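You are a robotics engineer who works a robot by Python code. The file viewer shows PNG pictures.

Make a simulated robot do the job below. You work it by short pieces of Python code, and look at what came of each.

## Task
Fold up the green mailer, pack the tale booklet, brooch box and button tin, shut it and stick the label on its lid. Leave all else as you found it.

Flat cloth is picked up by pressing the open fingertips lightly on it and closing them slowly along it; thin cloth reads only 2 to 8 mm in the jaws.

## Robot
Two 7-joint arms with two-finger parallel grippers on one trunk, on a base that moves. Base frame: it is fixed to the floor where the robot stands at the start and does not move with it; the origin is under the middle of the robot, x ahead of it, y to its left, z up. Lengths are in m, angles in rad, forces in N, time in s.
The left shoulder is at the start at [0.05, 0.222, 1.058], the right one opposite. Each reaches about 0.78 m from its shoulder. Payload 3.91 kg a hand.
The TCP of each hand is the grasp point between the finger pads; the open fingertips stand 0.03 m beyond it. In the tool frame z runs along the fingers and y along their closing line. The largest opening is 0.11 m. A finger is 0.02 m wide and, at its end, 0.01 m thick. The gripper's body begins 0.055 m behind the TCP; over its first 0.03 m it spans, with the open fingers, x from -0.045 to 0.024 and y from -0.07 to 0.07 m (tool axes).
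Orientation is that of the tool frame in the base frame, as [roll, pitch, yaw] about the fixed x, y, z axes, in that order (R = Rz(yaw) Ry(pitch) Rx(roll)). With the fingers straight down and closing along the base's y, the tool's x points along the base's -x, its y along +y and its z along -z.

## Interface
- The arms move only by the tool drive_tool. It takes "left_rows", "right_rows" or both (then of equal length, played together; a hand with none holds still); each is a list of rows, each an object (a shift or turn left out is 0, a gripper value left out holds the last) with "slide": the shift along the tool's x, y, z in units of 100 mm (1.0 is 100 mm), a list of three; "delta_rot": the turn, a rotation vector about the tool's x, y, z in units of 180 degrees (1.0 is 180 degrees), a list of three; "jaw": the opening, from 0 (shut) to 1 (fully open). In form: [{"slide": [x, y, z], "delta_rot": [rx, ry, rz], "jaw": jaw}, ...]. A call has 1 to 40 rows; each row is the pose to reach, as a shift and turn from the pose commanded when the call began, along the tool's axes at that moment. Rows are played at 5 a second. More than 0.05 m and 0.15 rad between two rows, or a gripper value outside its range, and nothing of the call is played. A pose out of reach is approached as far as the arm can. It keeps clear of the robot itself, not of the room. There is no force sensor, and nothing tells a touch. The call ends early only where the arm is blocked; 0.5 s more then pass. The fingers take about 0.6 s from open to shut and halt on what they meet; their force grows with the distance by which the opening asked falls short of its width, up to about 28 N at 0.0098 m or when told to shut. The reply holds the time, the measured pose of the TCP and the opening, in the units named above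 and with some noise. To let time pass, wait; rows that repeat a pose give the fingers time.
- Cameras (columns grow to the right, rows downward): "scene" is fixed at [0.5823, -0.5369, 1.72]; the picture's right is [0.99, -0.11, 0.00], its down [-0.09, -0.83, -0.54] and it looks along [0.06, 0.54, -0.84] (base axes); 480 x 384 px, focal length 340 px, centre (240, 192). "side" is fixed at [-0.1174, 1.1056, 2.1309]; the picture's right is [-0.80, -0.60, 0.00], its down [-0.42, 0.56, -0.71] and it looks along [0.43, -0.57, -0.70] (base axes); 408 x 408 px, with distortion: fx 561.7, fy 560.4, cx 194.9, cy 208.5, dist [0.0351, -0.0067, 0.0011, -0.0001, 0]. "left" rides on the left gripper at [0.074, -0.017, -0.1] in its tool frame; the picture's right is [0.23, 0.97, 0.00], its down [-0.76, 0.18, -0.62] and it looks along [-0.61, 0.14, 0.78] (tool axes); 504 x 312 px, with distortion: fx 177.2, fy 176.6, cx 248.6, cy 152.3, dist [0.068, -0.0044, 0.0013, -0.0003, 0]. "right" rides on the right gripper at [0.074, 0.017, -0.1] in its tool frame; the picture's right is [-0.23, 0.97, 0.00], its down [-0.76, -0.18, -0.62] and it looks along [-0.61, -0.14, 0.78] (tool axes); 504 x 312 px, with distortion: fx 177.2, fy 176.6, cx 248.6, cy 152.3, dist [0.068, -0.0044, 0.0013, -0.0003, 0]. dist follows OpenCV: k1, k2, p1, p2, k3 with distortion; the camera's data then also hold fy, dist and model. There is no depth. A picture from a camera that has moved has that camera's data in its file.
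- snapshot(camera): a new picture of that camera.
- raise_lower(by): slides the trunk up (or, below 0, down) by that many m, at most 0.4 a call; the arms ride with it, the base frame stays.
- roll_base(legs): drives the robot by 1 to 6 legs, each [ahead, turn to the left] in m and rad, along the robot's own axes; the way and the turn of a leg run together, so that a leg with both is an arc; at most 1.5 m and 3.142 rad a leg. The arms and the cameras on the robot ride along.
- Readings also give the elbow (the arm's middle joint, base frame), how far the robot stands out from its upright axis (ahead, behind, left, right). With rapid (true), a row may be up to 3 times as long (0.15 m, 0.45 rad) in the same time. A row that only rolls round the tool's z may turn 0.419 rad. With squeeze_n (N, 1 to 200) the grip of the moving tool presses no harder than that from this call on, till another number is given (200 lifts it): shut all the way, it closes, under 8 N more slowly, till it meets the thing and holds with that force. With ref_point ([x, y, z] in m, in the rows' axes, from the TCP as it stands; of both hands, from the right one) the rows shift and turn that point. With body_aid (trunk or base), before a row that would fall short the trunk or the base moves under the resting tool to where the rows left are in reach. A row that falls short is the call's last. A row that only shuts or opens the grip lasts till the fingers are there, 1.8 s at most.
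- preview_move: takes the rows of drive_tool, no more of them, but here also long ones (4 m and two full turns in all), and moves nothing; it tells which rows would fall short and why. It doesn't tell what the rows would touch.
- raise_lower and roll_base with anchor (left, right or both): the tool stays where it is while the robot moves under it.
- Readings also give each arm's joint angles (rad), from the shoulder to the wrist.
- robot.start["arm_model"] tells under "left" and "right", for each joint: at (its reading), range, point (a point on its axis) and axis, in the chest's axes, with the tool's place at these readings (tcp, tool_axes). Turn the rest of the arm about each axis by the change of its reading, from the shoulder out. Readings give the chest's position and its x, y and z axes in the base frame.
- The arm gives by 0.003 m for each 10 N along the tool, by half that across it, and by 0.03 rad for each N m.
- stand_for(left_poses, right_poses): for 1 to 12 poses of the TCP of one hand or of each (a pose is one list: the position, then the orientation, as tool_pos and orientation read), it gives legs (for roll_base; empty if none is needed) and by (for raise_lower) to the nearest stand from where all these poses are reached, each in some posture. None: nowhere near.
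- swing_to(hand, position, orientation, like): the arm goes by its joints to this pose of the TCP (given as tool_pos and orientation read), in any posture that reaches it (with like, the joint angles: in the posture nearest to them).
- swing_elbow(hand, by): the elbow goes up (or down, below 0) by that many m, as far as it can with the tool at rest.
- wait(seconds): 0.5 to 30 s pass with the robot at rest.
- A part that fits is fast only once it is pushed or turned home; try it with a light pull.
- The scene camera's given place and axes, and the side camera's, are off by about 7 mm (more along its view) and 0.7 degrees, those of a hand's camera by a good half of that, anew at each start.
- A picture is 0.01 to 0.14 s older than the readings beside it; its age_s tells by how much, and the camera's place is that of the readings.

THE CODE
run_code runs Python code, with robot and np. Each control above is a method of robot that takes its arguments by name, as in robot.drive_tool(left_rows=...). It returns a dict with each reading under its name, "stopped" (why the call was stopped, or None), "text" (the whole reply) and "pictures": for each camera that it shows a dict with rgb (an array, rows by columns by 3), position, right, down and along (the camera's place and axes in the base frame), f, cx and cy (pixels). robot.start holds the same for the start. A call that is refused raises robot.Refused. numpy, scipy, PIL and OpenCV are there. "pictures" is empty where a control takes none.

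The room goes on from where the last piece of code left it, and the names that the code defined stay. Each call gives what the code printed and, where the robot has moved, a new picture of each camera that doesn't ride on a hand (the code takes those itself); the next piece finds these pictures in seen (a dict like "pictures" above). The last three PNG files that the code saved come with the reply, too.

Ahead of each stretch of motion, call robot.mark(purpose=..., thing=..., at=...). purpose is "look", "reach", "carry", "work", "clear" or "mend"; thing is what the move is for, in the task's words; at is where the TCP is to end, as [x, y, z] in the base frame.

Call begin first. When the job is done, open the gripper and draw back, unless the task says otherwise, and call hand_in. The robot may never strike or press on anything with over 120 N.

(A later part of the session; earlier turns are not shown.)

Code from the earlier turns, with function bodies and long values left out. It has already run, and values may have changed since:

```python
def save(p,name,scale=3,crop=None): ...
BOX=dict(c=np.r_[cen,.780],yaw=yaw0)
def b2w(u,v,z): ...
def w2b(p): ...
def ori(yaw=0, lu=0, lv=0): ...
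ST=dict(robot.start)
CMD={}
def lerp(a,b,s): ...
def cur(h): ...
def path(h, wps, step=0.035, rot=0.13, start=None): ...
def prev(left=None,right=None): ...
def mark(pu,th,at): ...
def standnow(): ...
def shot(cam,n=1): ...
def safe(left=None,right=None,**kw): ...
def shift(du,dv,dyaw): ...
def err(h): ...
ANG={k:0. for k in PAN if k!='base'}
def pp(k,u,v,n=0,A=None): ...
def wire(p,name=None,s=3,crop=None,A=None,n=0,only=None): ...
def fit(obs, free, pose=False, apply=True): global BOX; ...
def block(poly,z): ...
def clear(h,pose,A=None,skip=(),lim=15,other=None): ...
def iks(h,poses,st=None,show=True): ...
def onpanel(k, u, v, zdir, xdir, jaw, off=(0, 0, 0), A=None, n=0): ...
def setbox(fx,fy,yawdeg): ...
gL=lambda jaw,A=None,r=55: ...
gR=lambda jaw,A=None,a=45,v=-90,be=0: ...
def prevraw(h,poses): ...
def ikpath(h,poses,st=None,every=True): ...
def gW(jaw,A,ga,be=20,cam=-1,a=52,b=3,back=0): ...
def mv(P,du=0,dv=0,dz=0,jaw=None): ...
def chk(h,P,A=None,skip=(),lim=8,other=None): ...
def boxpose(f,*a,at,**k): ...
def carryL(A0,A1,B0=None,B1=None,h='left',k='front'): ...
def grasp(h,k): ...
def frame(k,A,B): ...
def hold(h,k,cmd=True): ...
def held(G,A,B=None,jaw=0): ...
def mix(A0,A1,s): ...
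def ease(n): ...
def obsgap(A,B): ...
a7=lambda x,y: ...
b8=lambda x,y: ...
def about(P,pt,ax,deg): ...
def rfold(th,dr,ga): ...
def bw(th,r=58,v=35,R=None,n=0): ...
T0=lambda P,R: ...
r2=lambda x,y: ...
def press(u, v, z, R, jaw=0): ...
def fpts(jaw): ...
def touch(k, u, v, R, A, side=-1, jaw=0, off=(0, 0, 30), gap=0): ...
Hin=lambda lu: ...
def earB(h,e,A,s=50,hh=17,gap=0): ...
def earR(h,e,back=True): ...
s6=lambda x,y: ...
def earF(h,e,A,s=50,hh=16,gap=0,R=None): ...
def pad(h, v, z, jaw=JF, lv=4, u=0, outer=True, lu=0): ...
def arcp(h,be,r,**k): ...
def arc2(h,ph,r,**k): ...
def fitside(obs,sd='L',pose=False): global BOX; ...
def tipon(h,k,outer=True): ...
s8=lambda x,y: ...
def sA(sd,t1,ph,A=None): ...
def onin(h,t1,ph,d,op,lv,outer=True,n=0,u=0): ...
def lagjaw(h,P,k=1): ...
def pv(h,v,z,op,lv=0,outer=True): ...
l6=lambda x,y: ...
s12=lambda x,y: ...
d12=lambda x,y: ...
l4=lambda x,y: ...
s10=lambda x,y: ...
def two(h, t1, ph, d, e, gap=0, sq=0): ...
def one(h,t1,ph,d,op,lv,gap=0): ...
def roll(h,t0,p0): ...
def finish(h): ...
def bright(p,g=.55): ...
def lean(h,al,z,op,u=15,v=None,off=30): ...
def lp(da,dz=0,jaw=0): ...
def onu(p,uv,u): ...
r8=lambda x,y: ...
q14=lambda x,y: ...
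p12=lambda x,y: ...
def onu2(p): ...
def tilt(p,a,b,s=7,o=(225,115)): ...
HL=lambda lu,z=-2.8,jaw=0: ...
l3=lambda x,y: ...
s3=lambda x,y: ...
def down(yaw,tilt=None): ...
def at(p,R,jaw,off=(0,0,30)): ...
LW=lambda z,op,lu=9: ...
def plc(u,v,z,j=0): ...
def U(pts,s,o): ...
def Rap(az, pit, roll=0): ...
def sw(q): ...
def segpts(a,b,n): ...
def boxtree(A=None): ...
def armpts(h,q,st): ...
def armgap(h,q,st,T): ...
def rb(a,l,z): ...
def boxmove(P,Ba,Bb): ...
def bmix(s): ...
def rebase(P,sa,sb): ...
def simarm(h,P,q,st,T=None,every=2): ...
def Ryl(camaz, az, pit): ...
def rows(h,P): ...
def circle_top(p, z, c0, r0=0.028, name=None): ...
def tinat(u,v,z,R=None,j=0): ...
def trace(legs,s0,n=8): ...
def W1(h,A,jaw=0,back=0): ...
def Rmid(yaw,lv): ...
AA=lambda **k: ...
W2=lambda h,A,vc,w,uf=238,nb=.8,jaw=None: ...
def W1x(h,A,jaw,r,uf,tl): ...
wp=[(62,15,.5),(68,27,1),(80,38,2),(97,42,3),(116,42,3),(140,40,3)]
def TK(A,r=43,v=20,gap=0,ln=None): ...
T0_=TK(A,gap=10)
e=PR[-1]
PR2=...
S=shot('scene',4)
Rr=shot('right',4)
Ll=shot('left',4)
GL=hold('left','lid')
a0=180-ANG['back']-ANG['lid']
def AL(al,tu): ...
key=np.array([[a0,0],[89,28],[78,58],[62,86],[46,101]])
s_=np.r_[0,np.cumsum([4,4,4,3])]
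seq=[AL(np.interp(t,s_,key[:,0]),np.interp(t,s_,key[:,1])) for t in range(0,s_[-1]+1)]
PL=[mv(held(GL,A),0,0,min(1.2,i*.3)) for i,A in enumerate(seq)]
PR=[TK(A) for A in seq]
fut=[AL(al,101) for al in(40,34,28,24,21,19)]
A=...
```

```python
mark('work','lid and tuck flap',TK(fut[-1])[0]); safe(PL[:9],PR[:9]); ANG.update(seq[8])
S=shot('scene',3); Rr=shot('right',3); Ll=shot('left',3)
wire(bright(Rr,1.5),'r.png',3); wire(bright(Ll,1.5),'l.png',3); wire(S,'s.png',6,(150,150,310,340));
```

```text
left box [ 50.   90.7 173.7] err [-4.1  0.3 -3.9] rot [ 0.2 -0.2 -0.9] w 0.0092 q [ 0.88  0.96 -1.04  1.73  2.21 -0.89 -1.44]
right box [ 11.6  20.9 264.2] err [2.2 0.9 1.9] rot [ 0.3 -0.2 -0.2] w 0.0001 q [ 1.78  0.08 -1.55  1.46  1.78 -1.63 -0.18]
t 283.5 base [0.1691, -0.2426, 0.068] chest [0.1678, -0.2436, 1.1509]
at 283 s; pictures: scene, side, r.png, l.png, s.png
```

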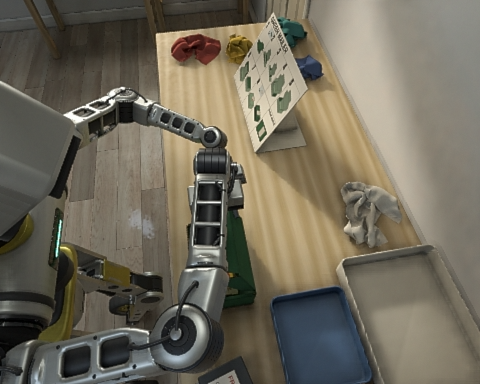

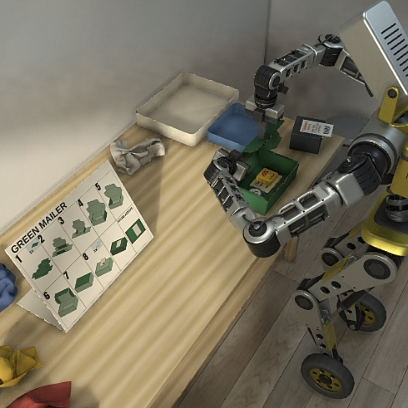

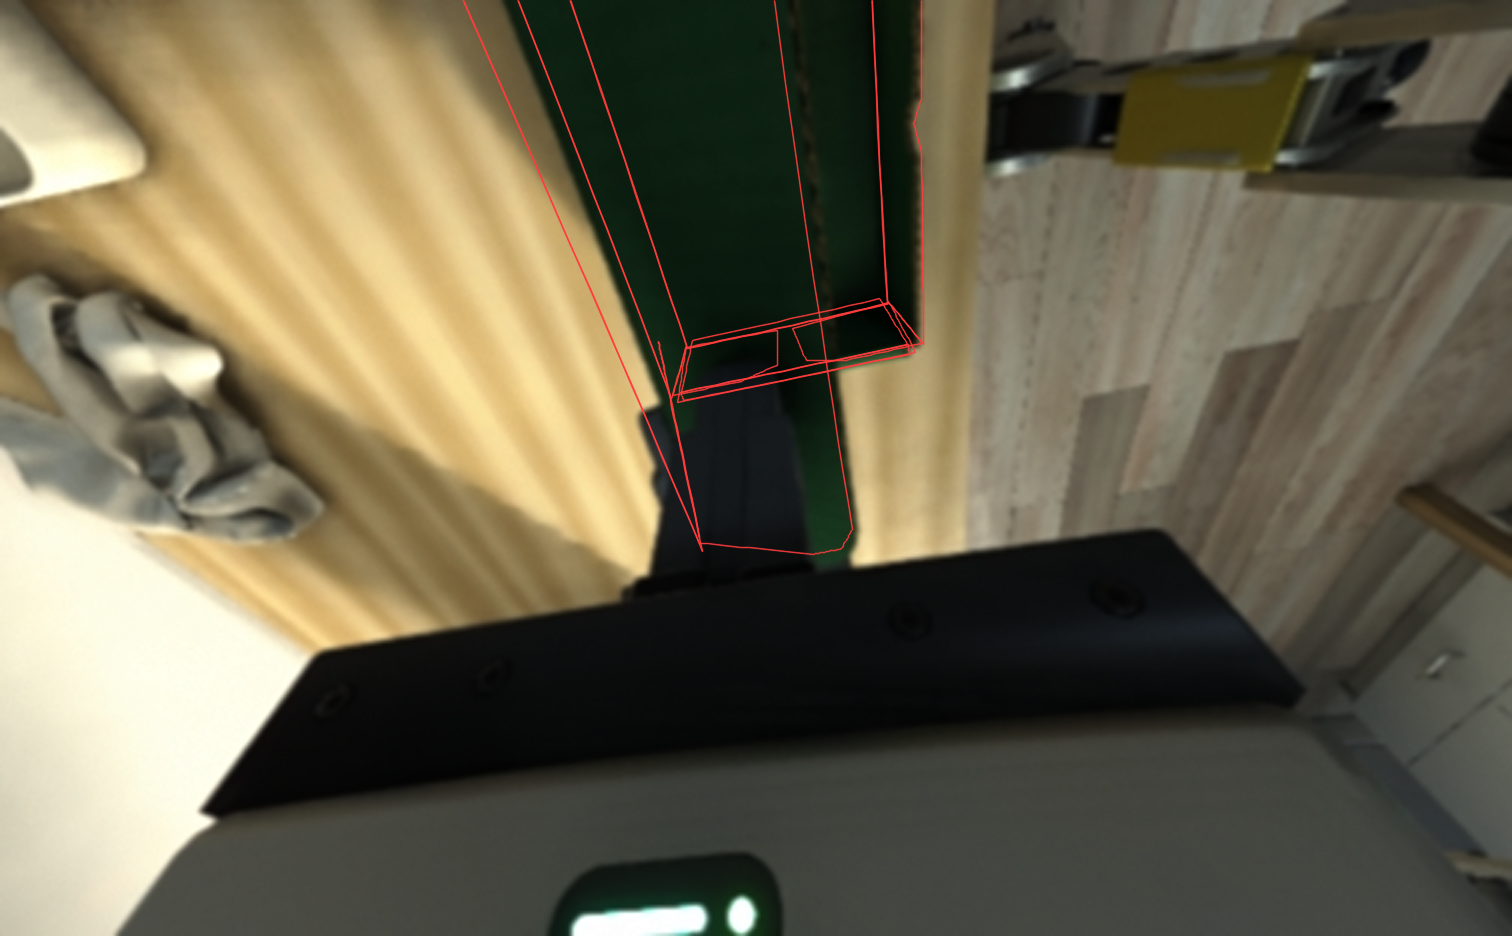

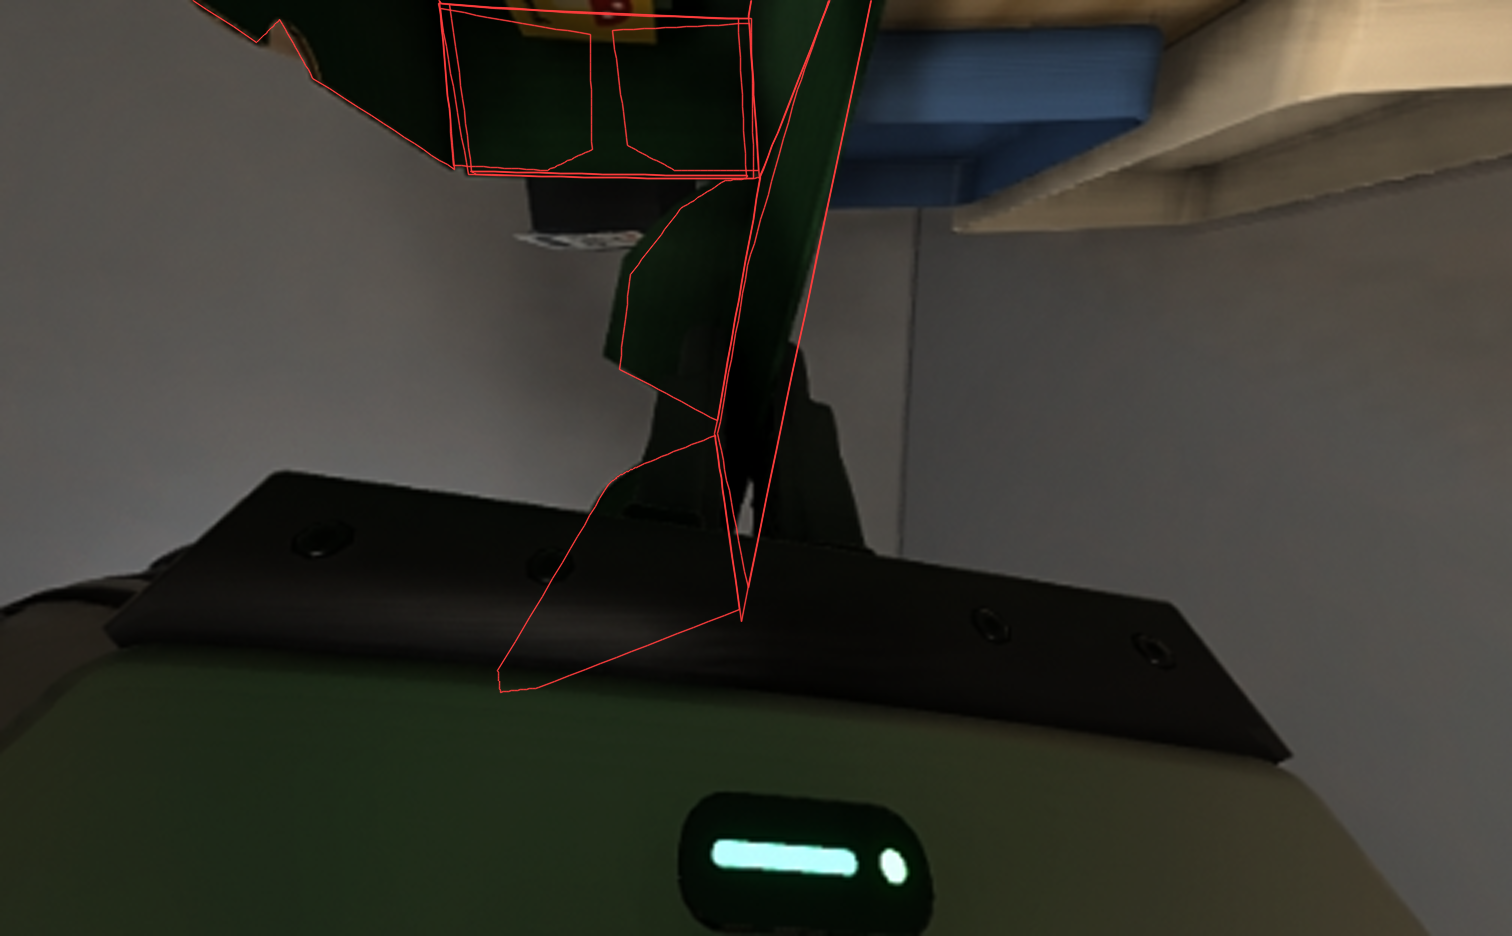

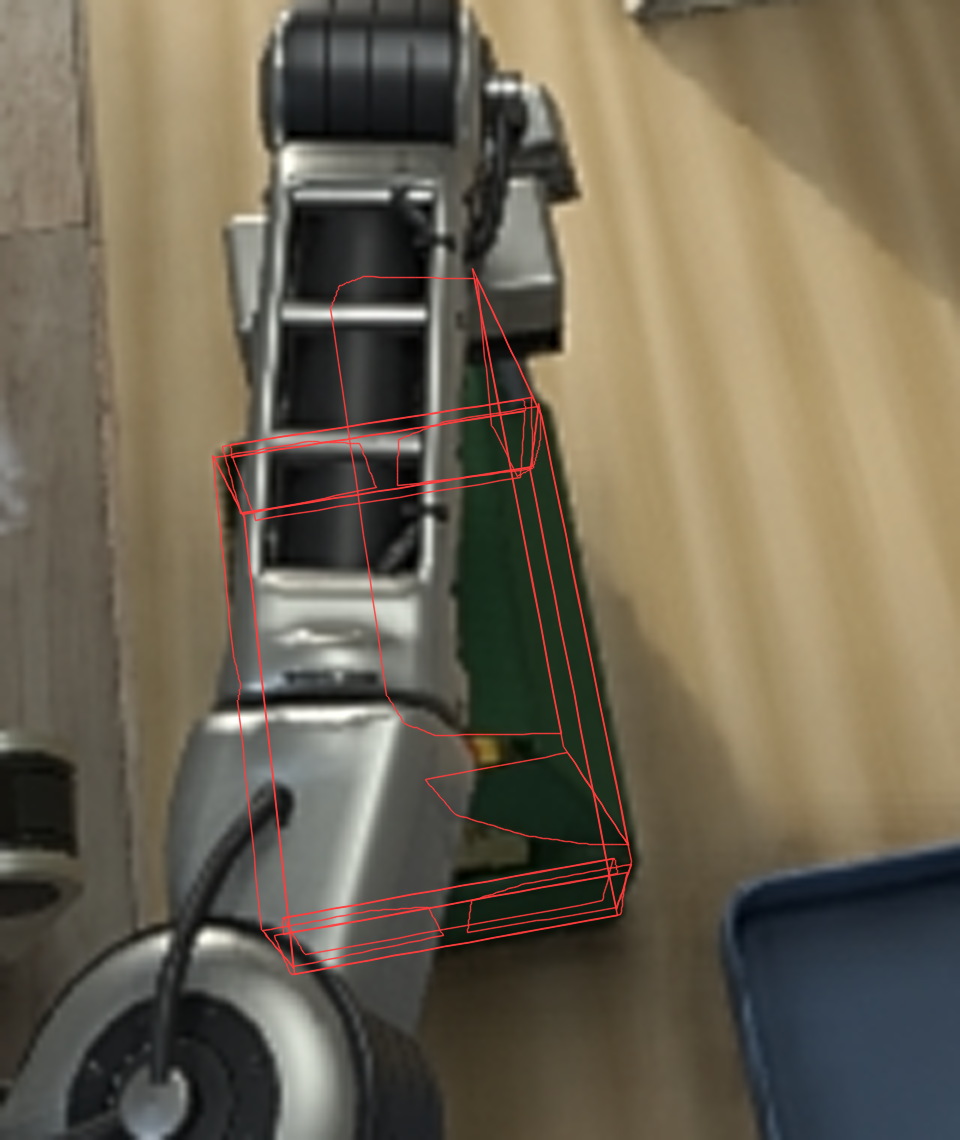

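```python
u3_=lambda x,y:(np.array([x,y],float)+.5)/3-.5
obs=[(Rr,u3_(503,0),'tuck',(289,-100),(289,100)),(Rr,u3_(650,380),'tuck',(289,-100),(289,100)),(Rr,u3_(793,5),'tuck',(354,-80),(354,80)),(Rr,u3_(826,300),'tuck',(354,-80),(354,80)),(Ll,u3_(604,356),'wR',(260,-165.5)),(Ll,u3_(623,257),'wR',(209.4,-166))]
Asave=dict(ANG); fit(obs,['lid','tuck','wR']); print(180-ANG['back']-ANG['lid'])
wire(bright(Rr,1.5),'r.png',3); wire(bright(Ll,1.5),'l.png',3);
```

```text
{'lid': np.float64(18.7), 'tuck': np.float64(43.3), 'wR': np.float64(100.0)} pose [] res [ 0.4  1.8 -0.6  0.7  1.4  1.4  0.4  2.9]
74.82417464599655
at 283 s; pictures: r.png, l.png
```

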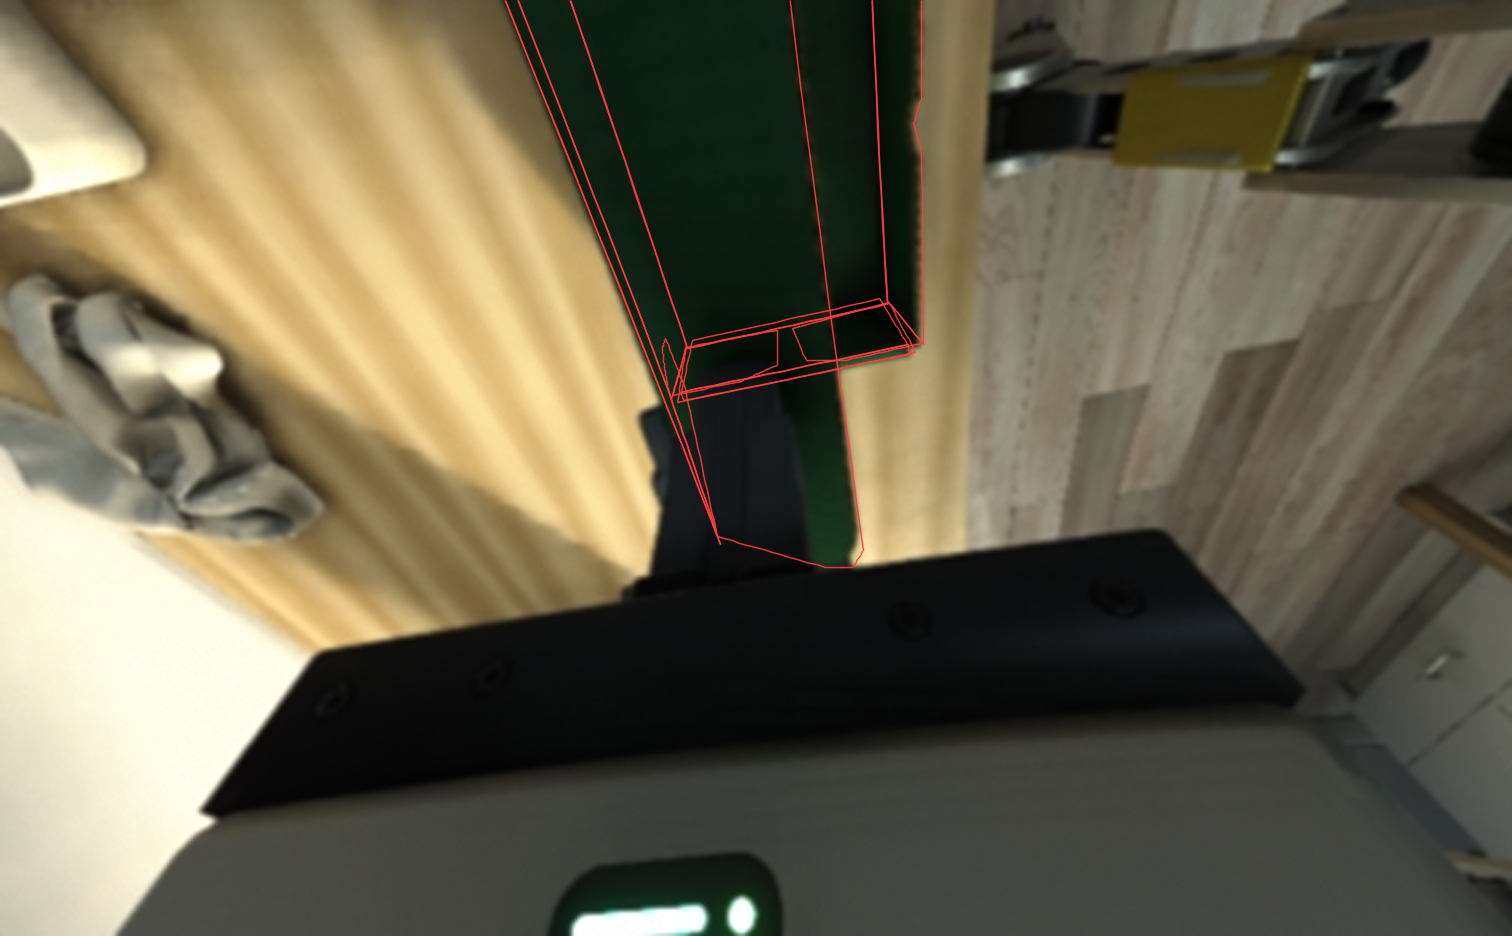

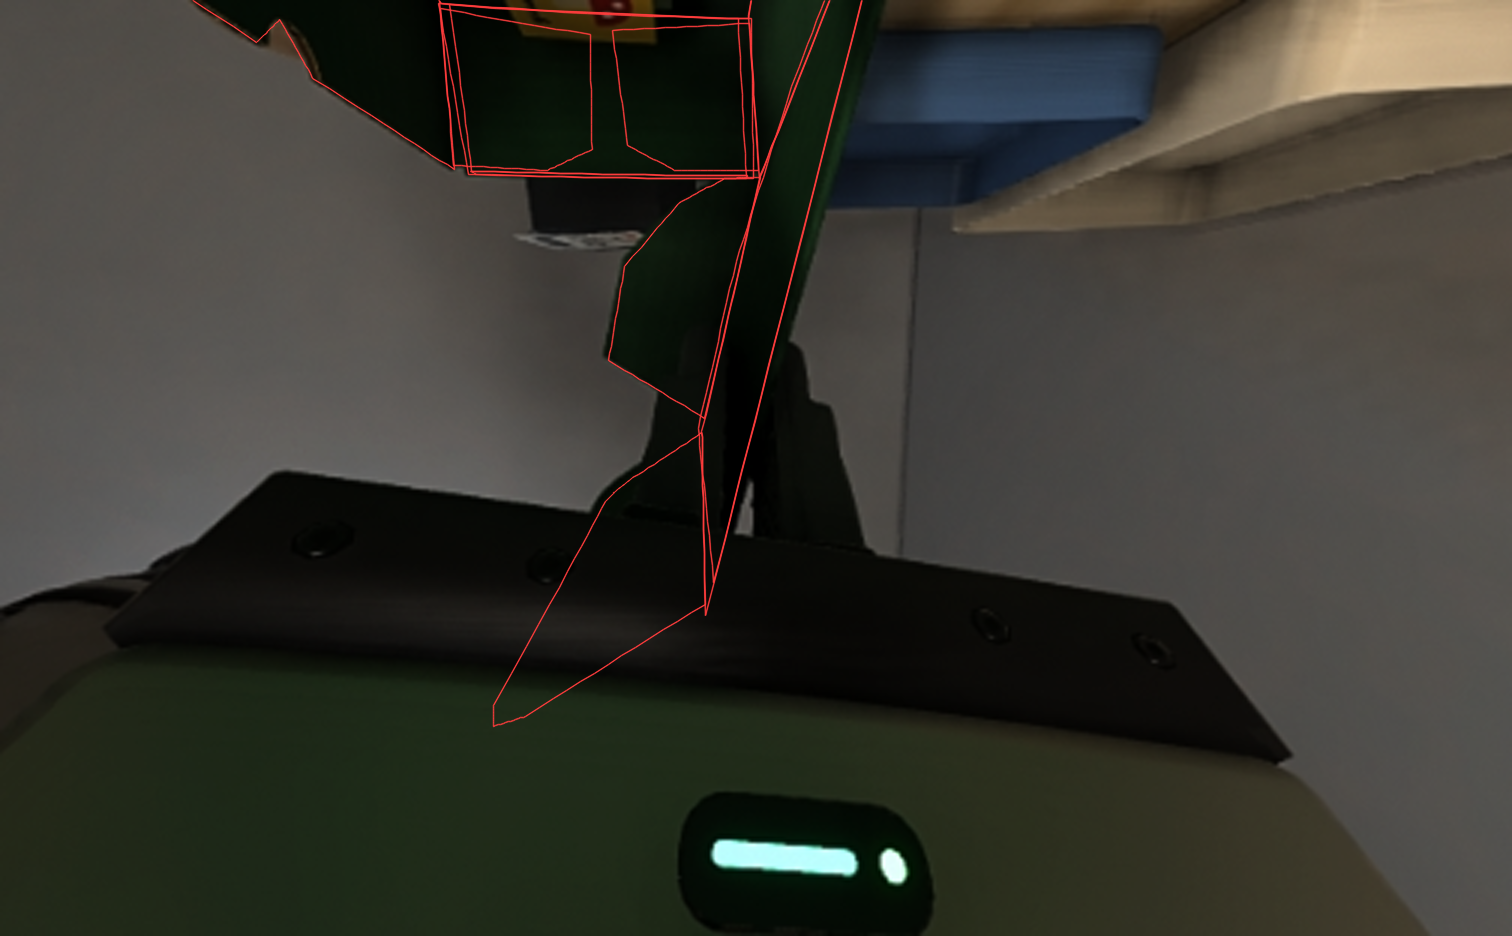

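```python
ANG.update(Asave)
rr=[45,47,48,48,47,46,45]
PR2=[TK(A,r=r_) for A,r_ in zip(seq[9:],rr)]
safe(PL[9:],PR2); ANG.update(seq[-1])
S=shot('scene',3); Rr=shot('right',3); Ll=shot('left',3); D=shot('side',3)
wire(bright(Rr,1.5),'r.png',3); wire(bright(Ll,1.5),'l.png',3); wire(bright(D,1.3),'s.png',9,(200,110,320,230));
```

```text
left box [  2.   91.3 146.8] err [-1.1  0.9 -2.5] rot [ 0.5 -0.1  0.1] w 0.008 q [ 0.48  1.1  -0.87  2.02  2.16 -0.51 -2.04]
right box [-58.8  21.1 177.1] err [0.4 1.1 4. ] rot [ 0.5 -0.2  0.1] w 0.0001 q [ 1.7   0.1  -1.7   1.9   1.45 -1.45  0.24]
t 285.4 base [0.1691, -0.2426, 0.068] chest [0.1678, -0.2436, 1.1509]
at 285 s; pictures: scene, side, r.png, l.png, s.png
```

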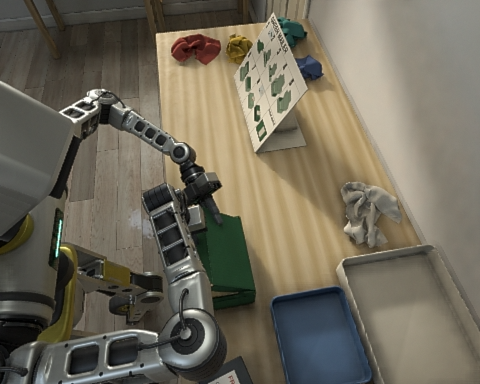

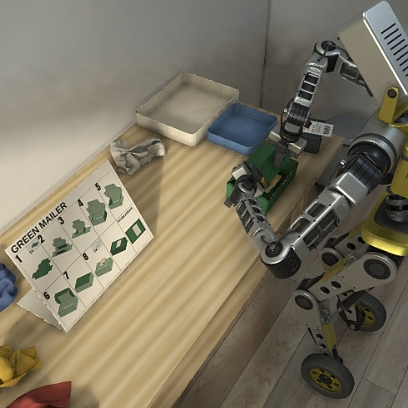

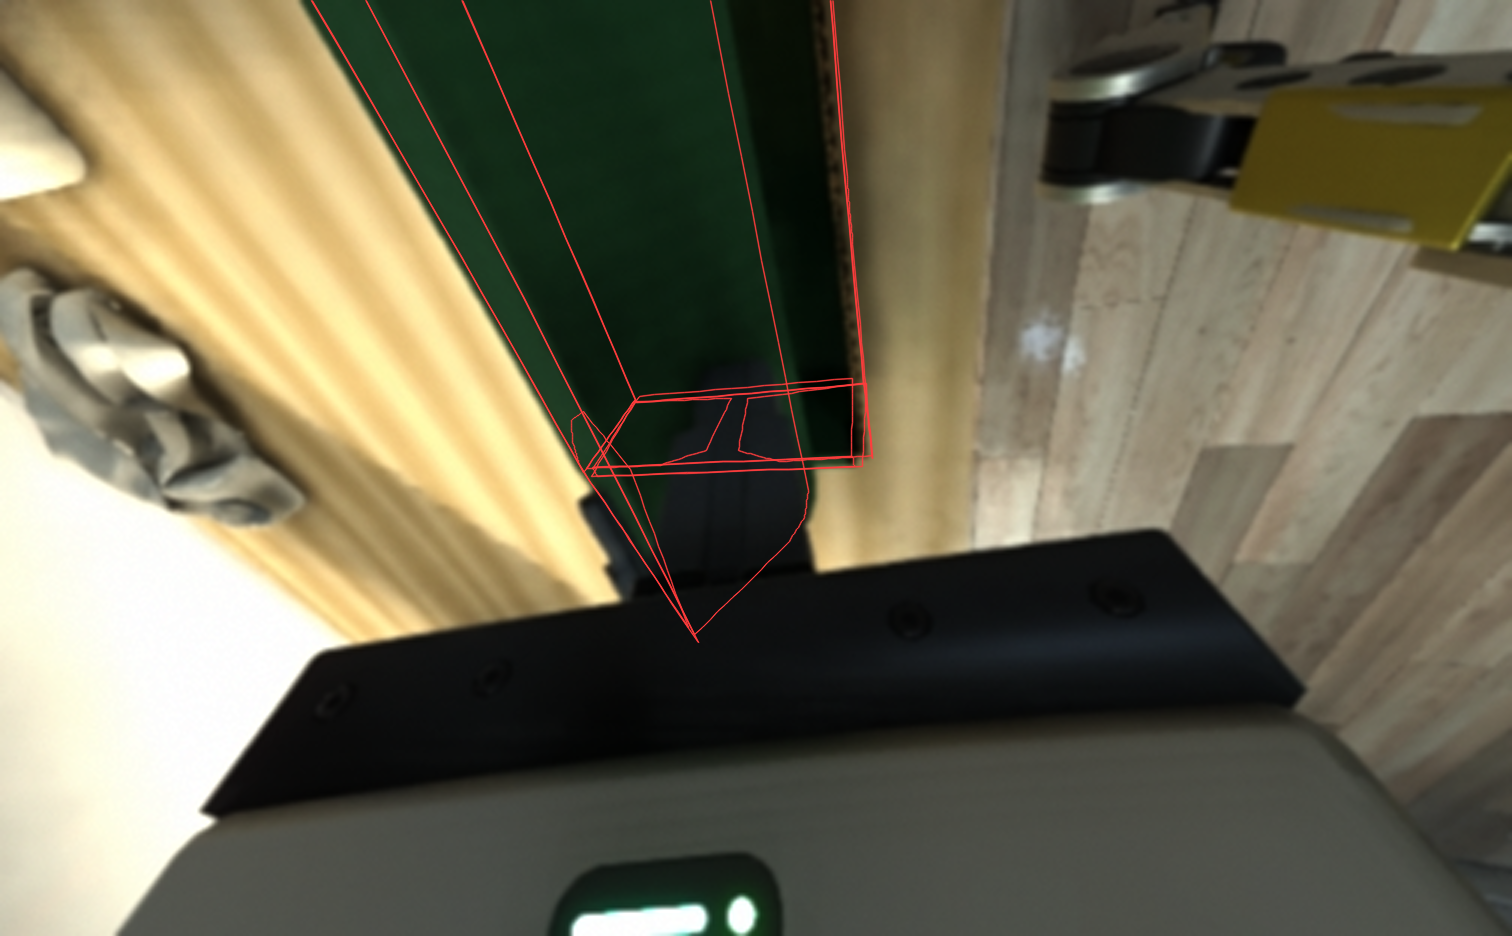

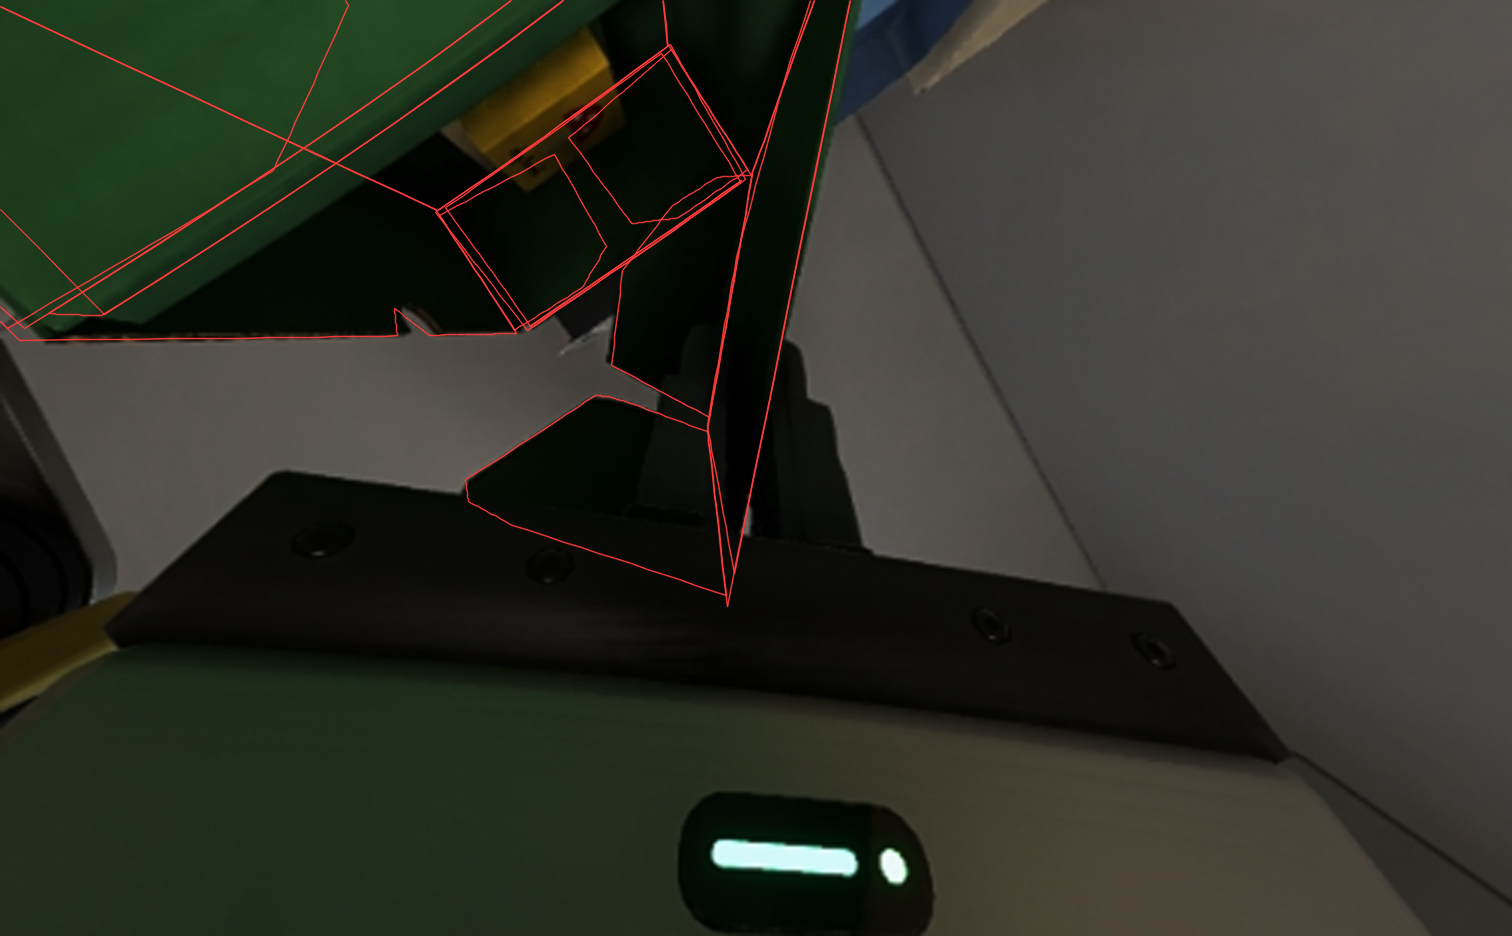

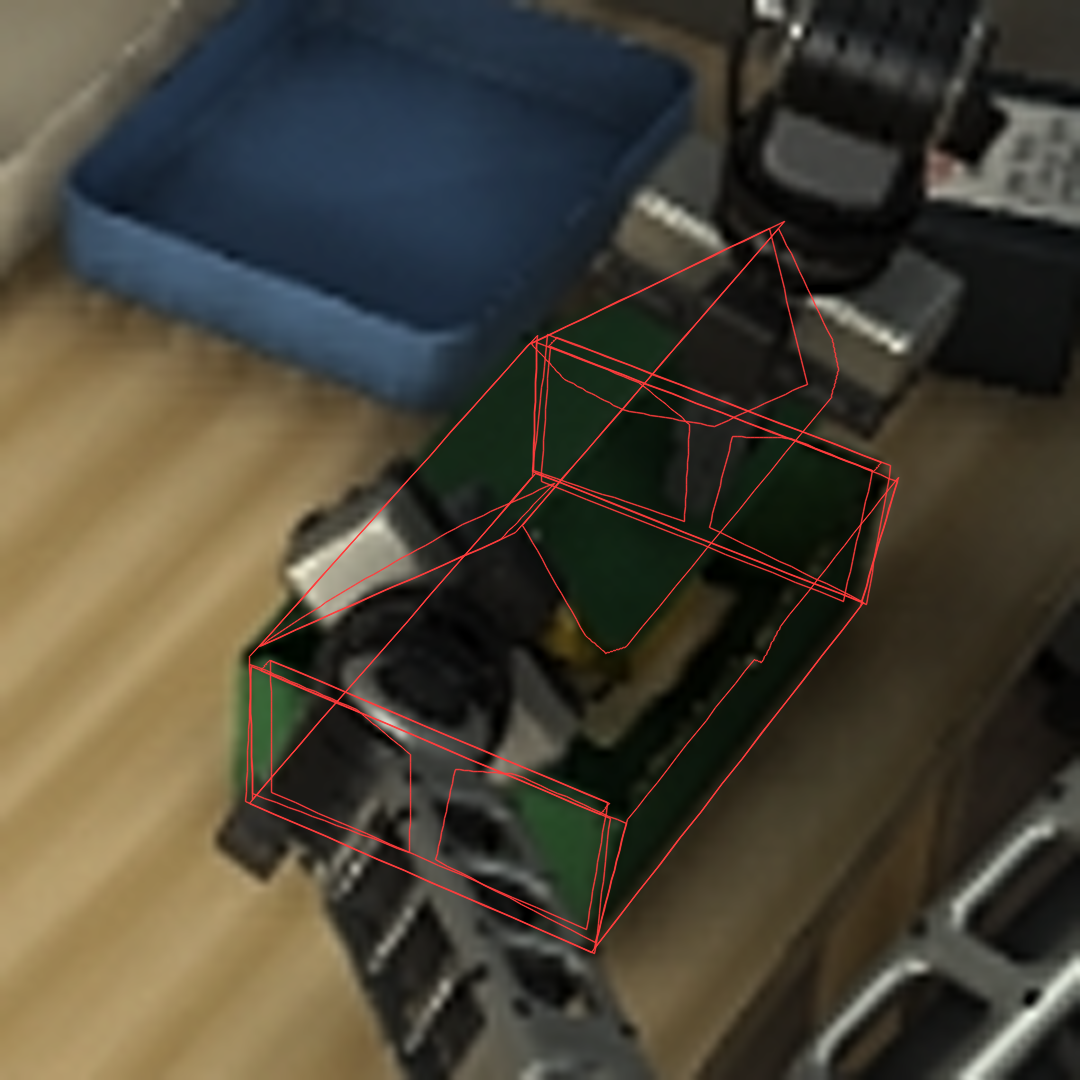

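```python
Bh=dict(BOX); Ah=dict(ANG); hinge0=b2w(*pp('lid',145.5,0))
al=180-ANG['back']-ANG['lid']; ANG['back']=90; ANG['lid']=90-al; shift(4.4,0,0); print((b2w(*pp('lid',145.5,0))-hinge0)*1000)
obs=[(Rr,u3_(301,0),'tuck',(289,-100),(289,100)),(Rr,u3_(575,470),'tuck',(289,-100),(289,100)),(Rr,u3_(724,0),'tuck',(354,-80),(354,80)),(Rr,u3_(790,360),'tuck',(354,-80),(354,80)),
 (Ll,u3_(607,360),'wR',(260,-165.5)),(Ll,u3_(540,430),'tuck',(354,-80),(354,80)),(Ll,u3_(470,476),'tuck',(354,-80),(354,80)),
 (Rr,u3_(822,30),'front',(-144,-100),(-144,100)),(Rr,u3_(856,400),'front',(-144,-100),(-144,100)),(Ll,u3_(200,337),'front',(-144,-100),(-144,100)),(Ll,u3_(480,331),'front',(-144,-100),(-144,100)),(Ll,u3_(46,340),'front',(-144,112.5))]
fit(obs,['lid','tuck','front'])
for al in(30,26,22,19): A=AA(lid=90-al); print(al,pp('tuck',354,0,0,A).round(1),pp('front',-144,0,0,A).round(1))
wire(bright(Rr,1.5),'r.png',3); wire(bright(Ll,1.5),'l.png',3); wire(bright(S,1.3),'s.png',6,(150,150,310,340));
```

```text
[0.0045 0.0003 0.1343]
{'lid': np.float64(42.7), 'tuck': np.float64(99.4), 'front': np.float64(84.0)} pose [] res [ 6.5  5.8 -4.3 -3.5  2.9  2.7  3.9  5.2  0.   0.7 -1.9 -0.4 -2.2 -4.4]
30 [-73.6   0.   84.4] [-80.9   0.   71.6]
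26 [-74.    0.   74.1] [-80.9   0.   71.6]
22 [-73.7   0.   63.8] [-80.9   0.   71.6]
19 [-73.    0.   56.1] [-80.9   0.   71.6]
at 285 s; pictures: r.png, l.png, s.png
```

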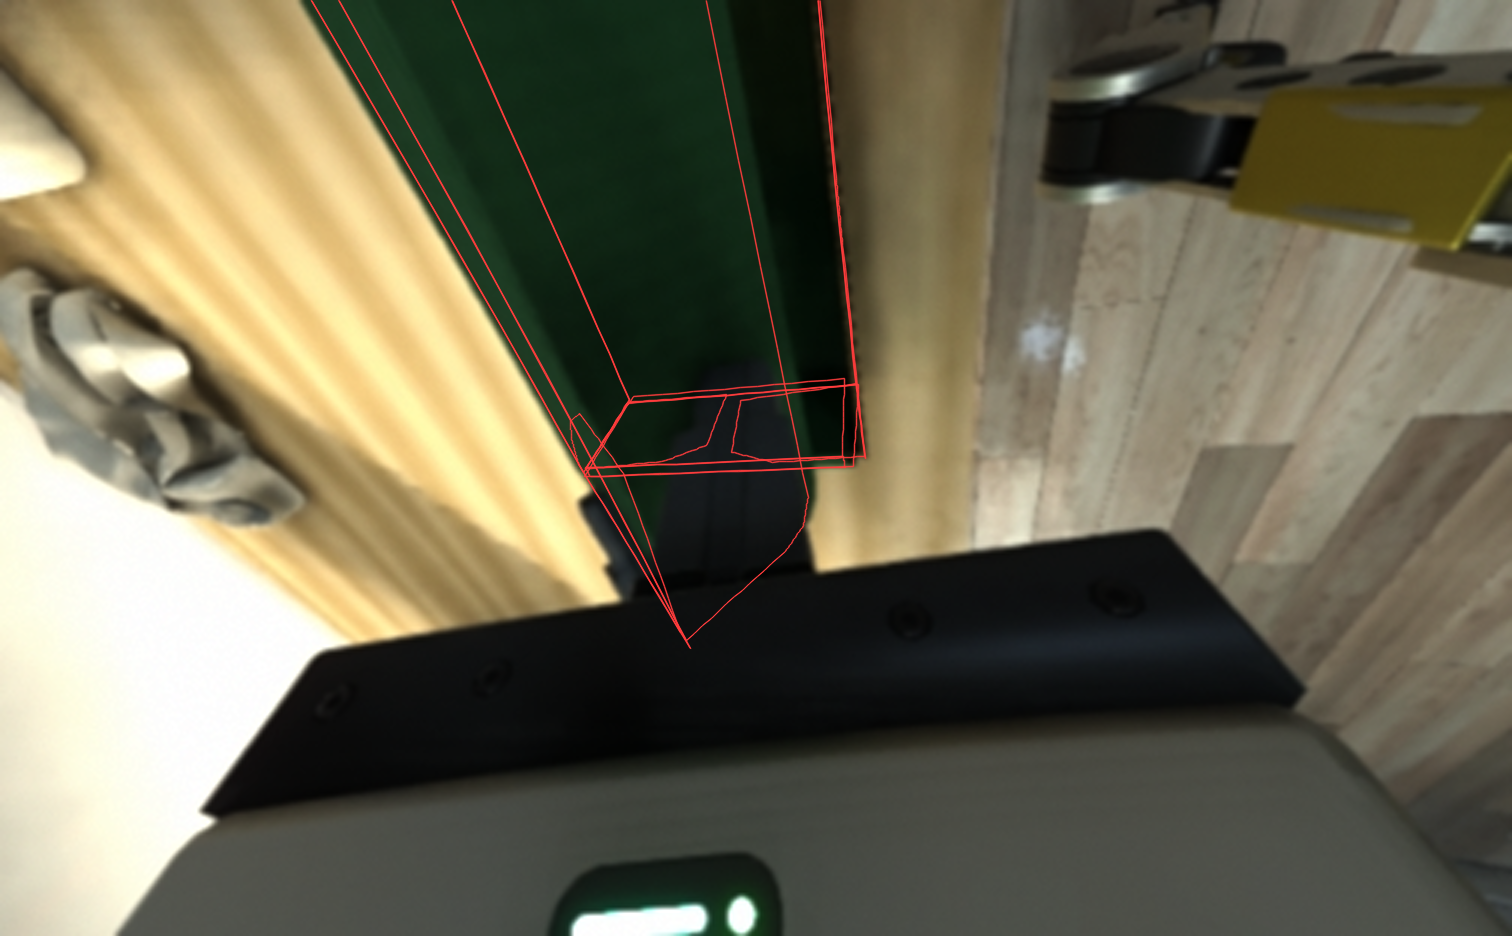

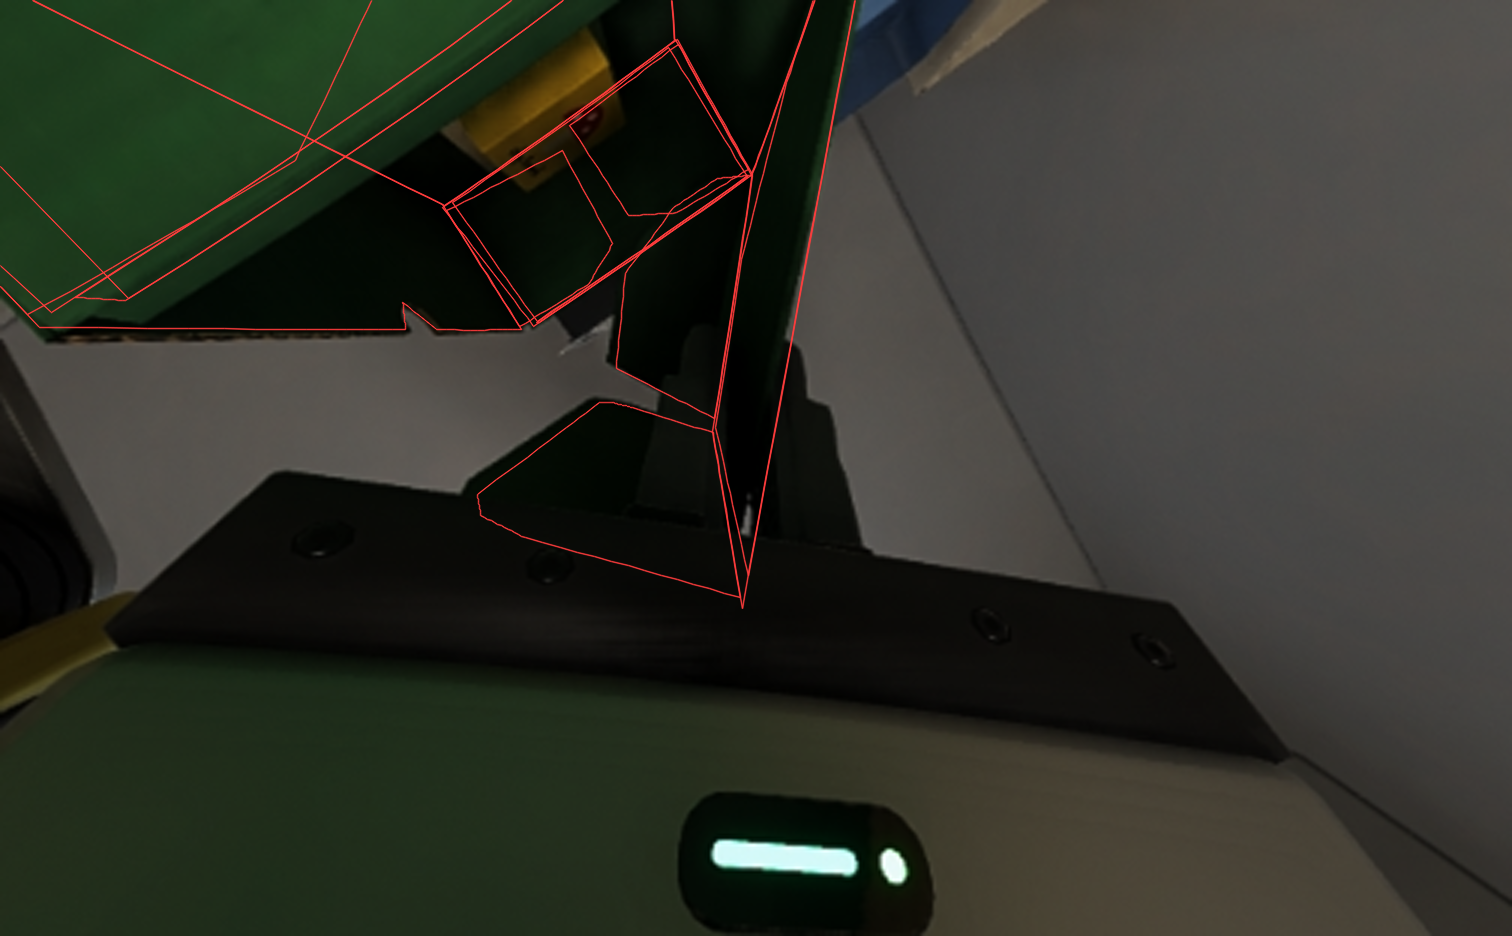

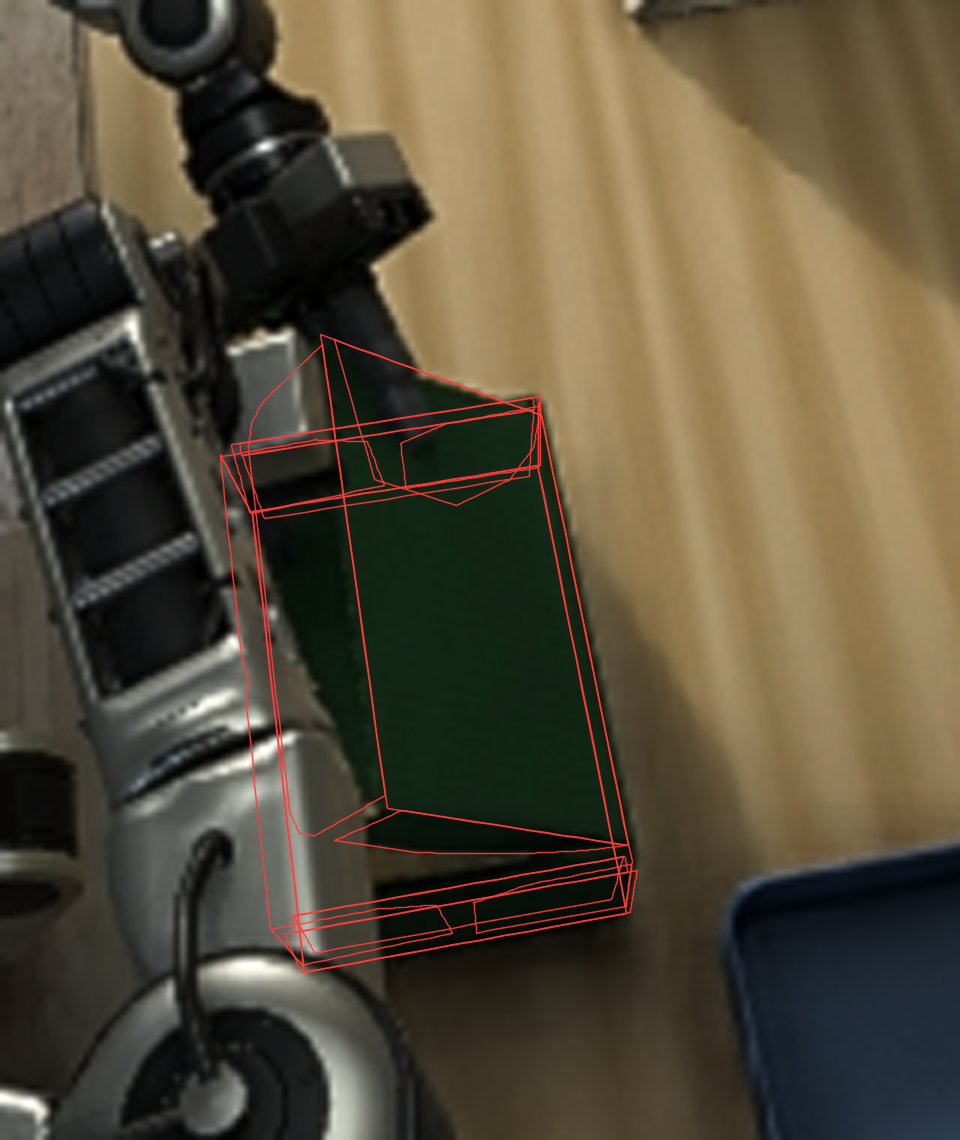

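```python
ANG['lid']=90-45.8; ANG['tuck']=100; ANG['front']=84.3
seq2=[AL(al,101.5) for al in(41,36,31.5,27.5,24,21.5)]; rr=[44.5,44,43.5,43,42.5,42]
PL=[mv(held(GL,A),0,0,1.2) for A in seq2]; PR=[TK(A,r=r_) for A,r_ in zip(seq2,rr)]
print(w2b(PL[0][0])-w2b(CMD['left'][0]),w2b(PR[0][0])-w2b(CMD['right'][0]),clear('right',PR[-1],seq2[-1],('tuck',),12),clear('left',PL[-1],seq2[-1],('lid','wL'),14))
safe(PL,PR); ANG.update(seq2[-1])
S=shot('scene',3); Rr=shot('right',3); Ll=shot('left',3); D=shot('side',3)
wire(bright(Rr,1.7),'r.png',3); save(bright(Ll,1.7),'l.png',3); save(bright(Rr,1.9),'r2.png',3);
```

```text
[-6.2236 -0.     -6.6656] [ -6.063    0.     -11.3129] ['g-/lid 11'] []
left box [-26.1  91.7 112.4] err [-0.6  1.3  0.7] rot [ 0.4 -0.2  0.2] w 0.008 q [ 0.02  0.96 -0.54  2.    2.26 -0.48 -2.78]
right box [-86.3  21.8 117.5] err [-1.7  1.8  2.6] rot [0.1 0.  0.2] w 0.0001 q [ 1.64  0.03 -1.86  1.98  1.23 -1.4   0.44]
t 287.1 base [0.169, -0.2426, 0.068] chest [0.1667, -0.2453, 1.1496]
at 287 s; pictures: scene, side, r.png, l.png, r2.png
```

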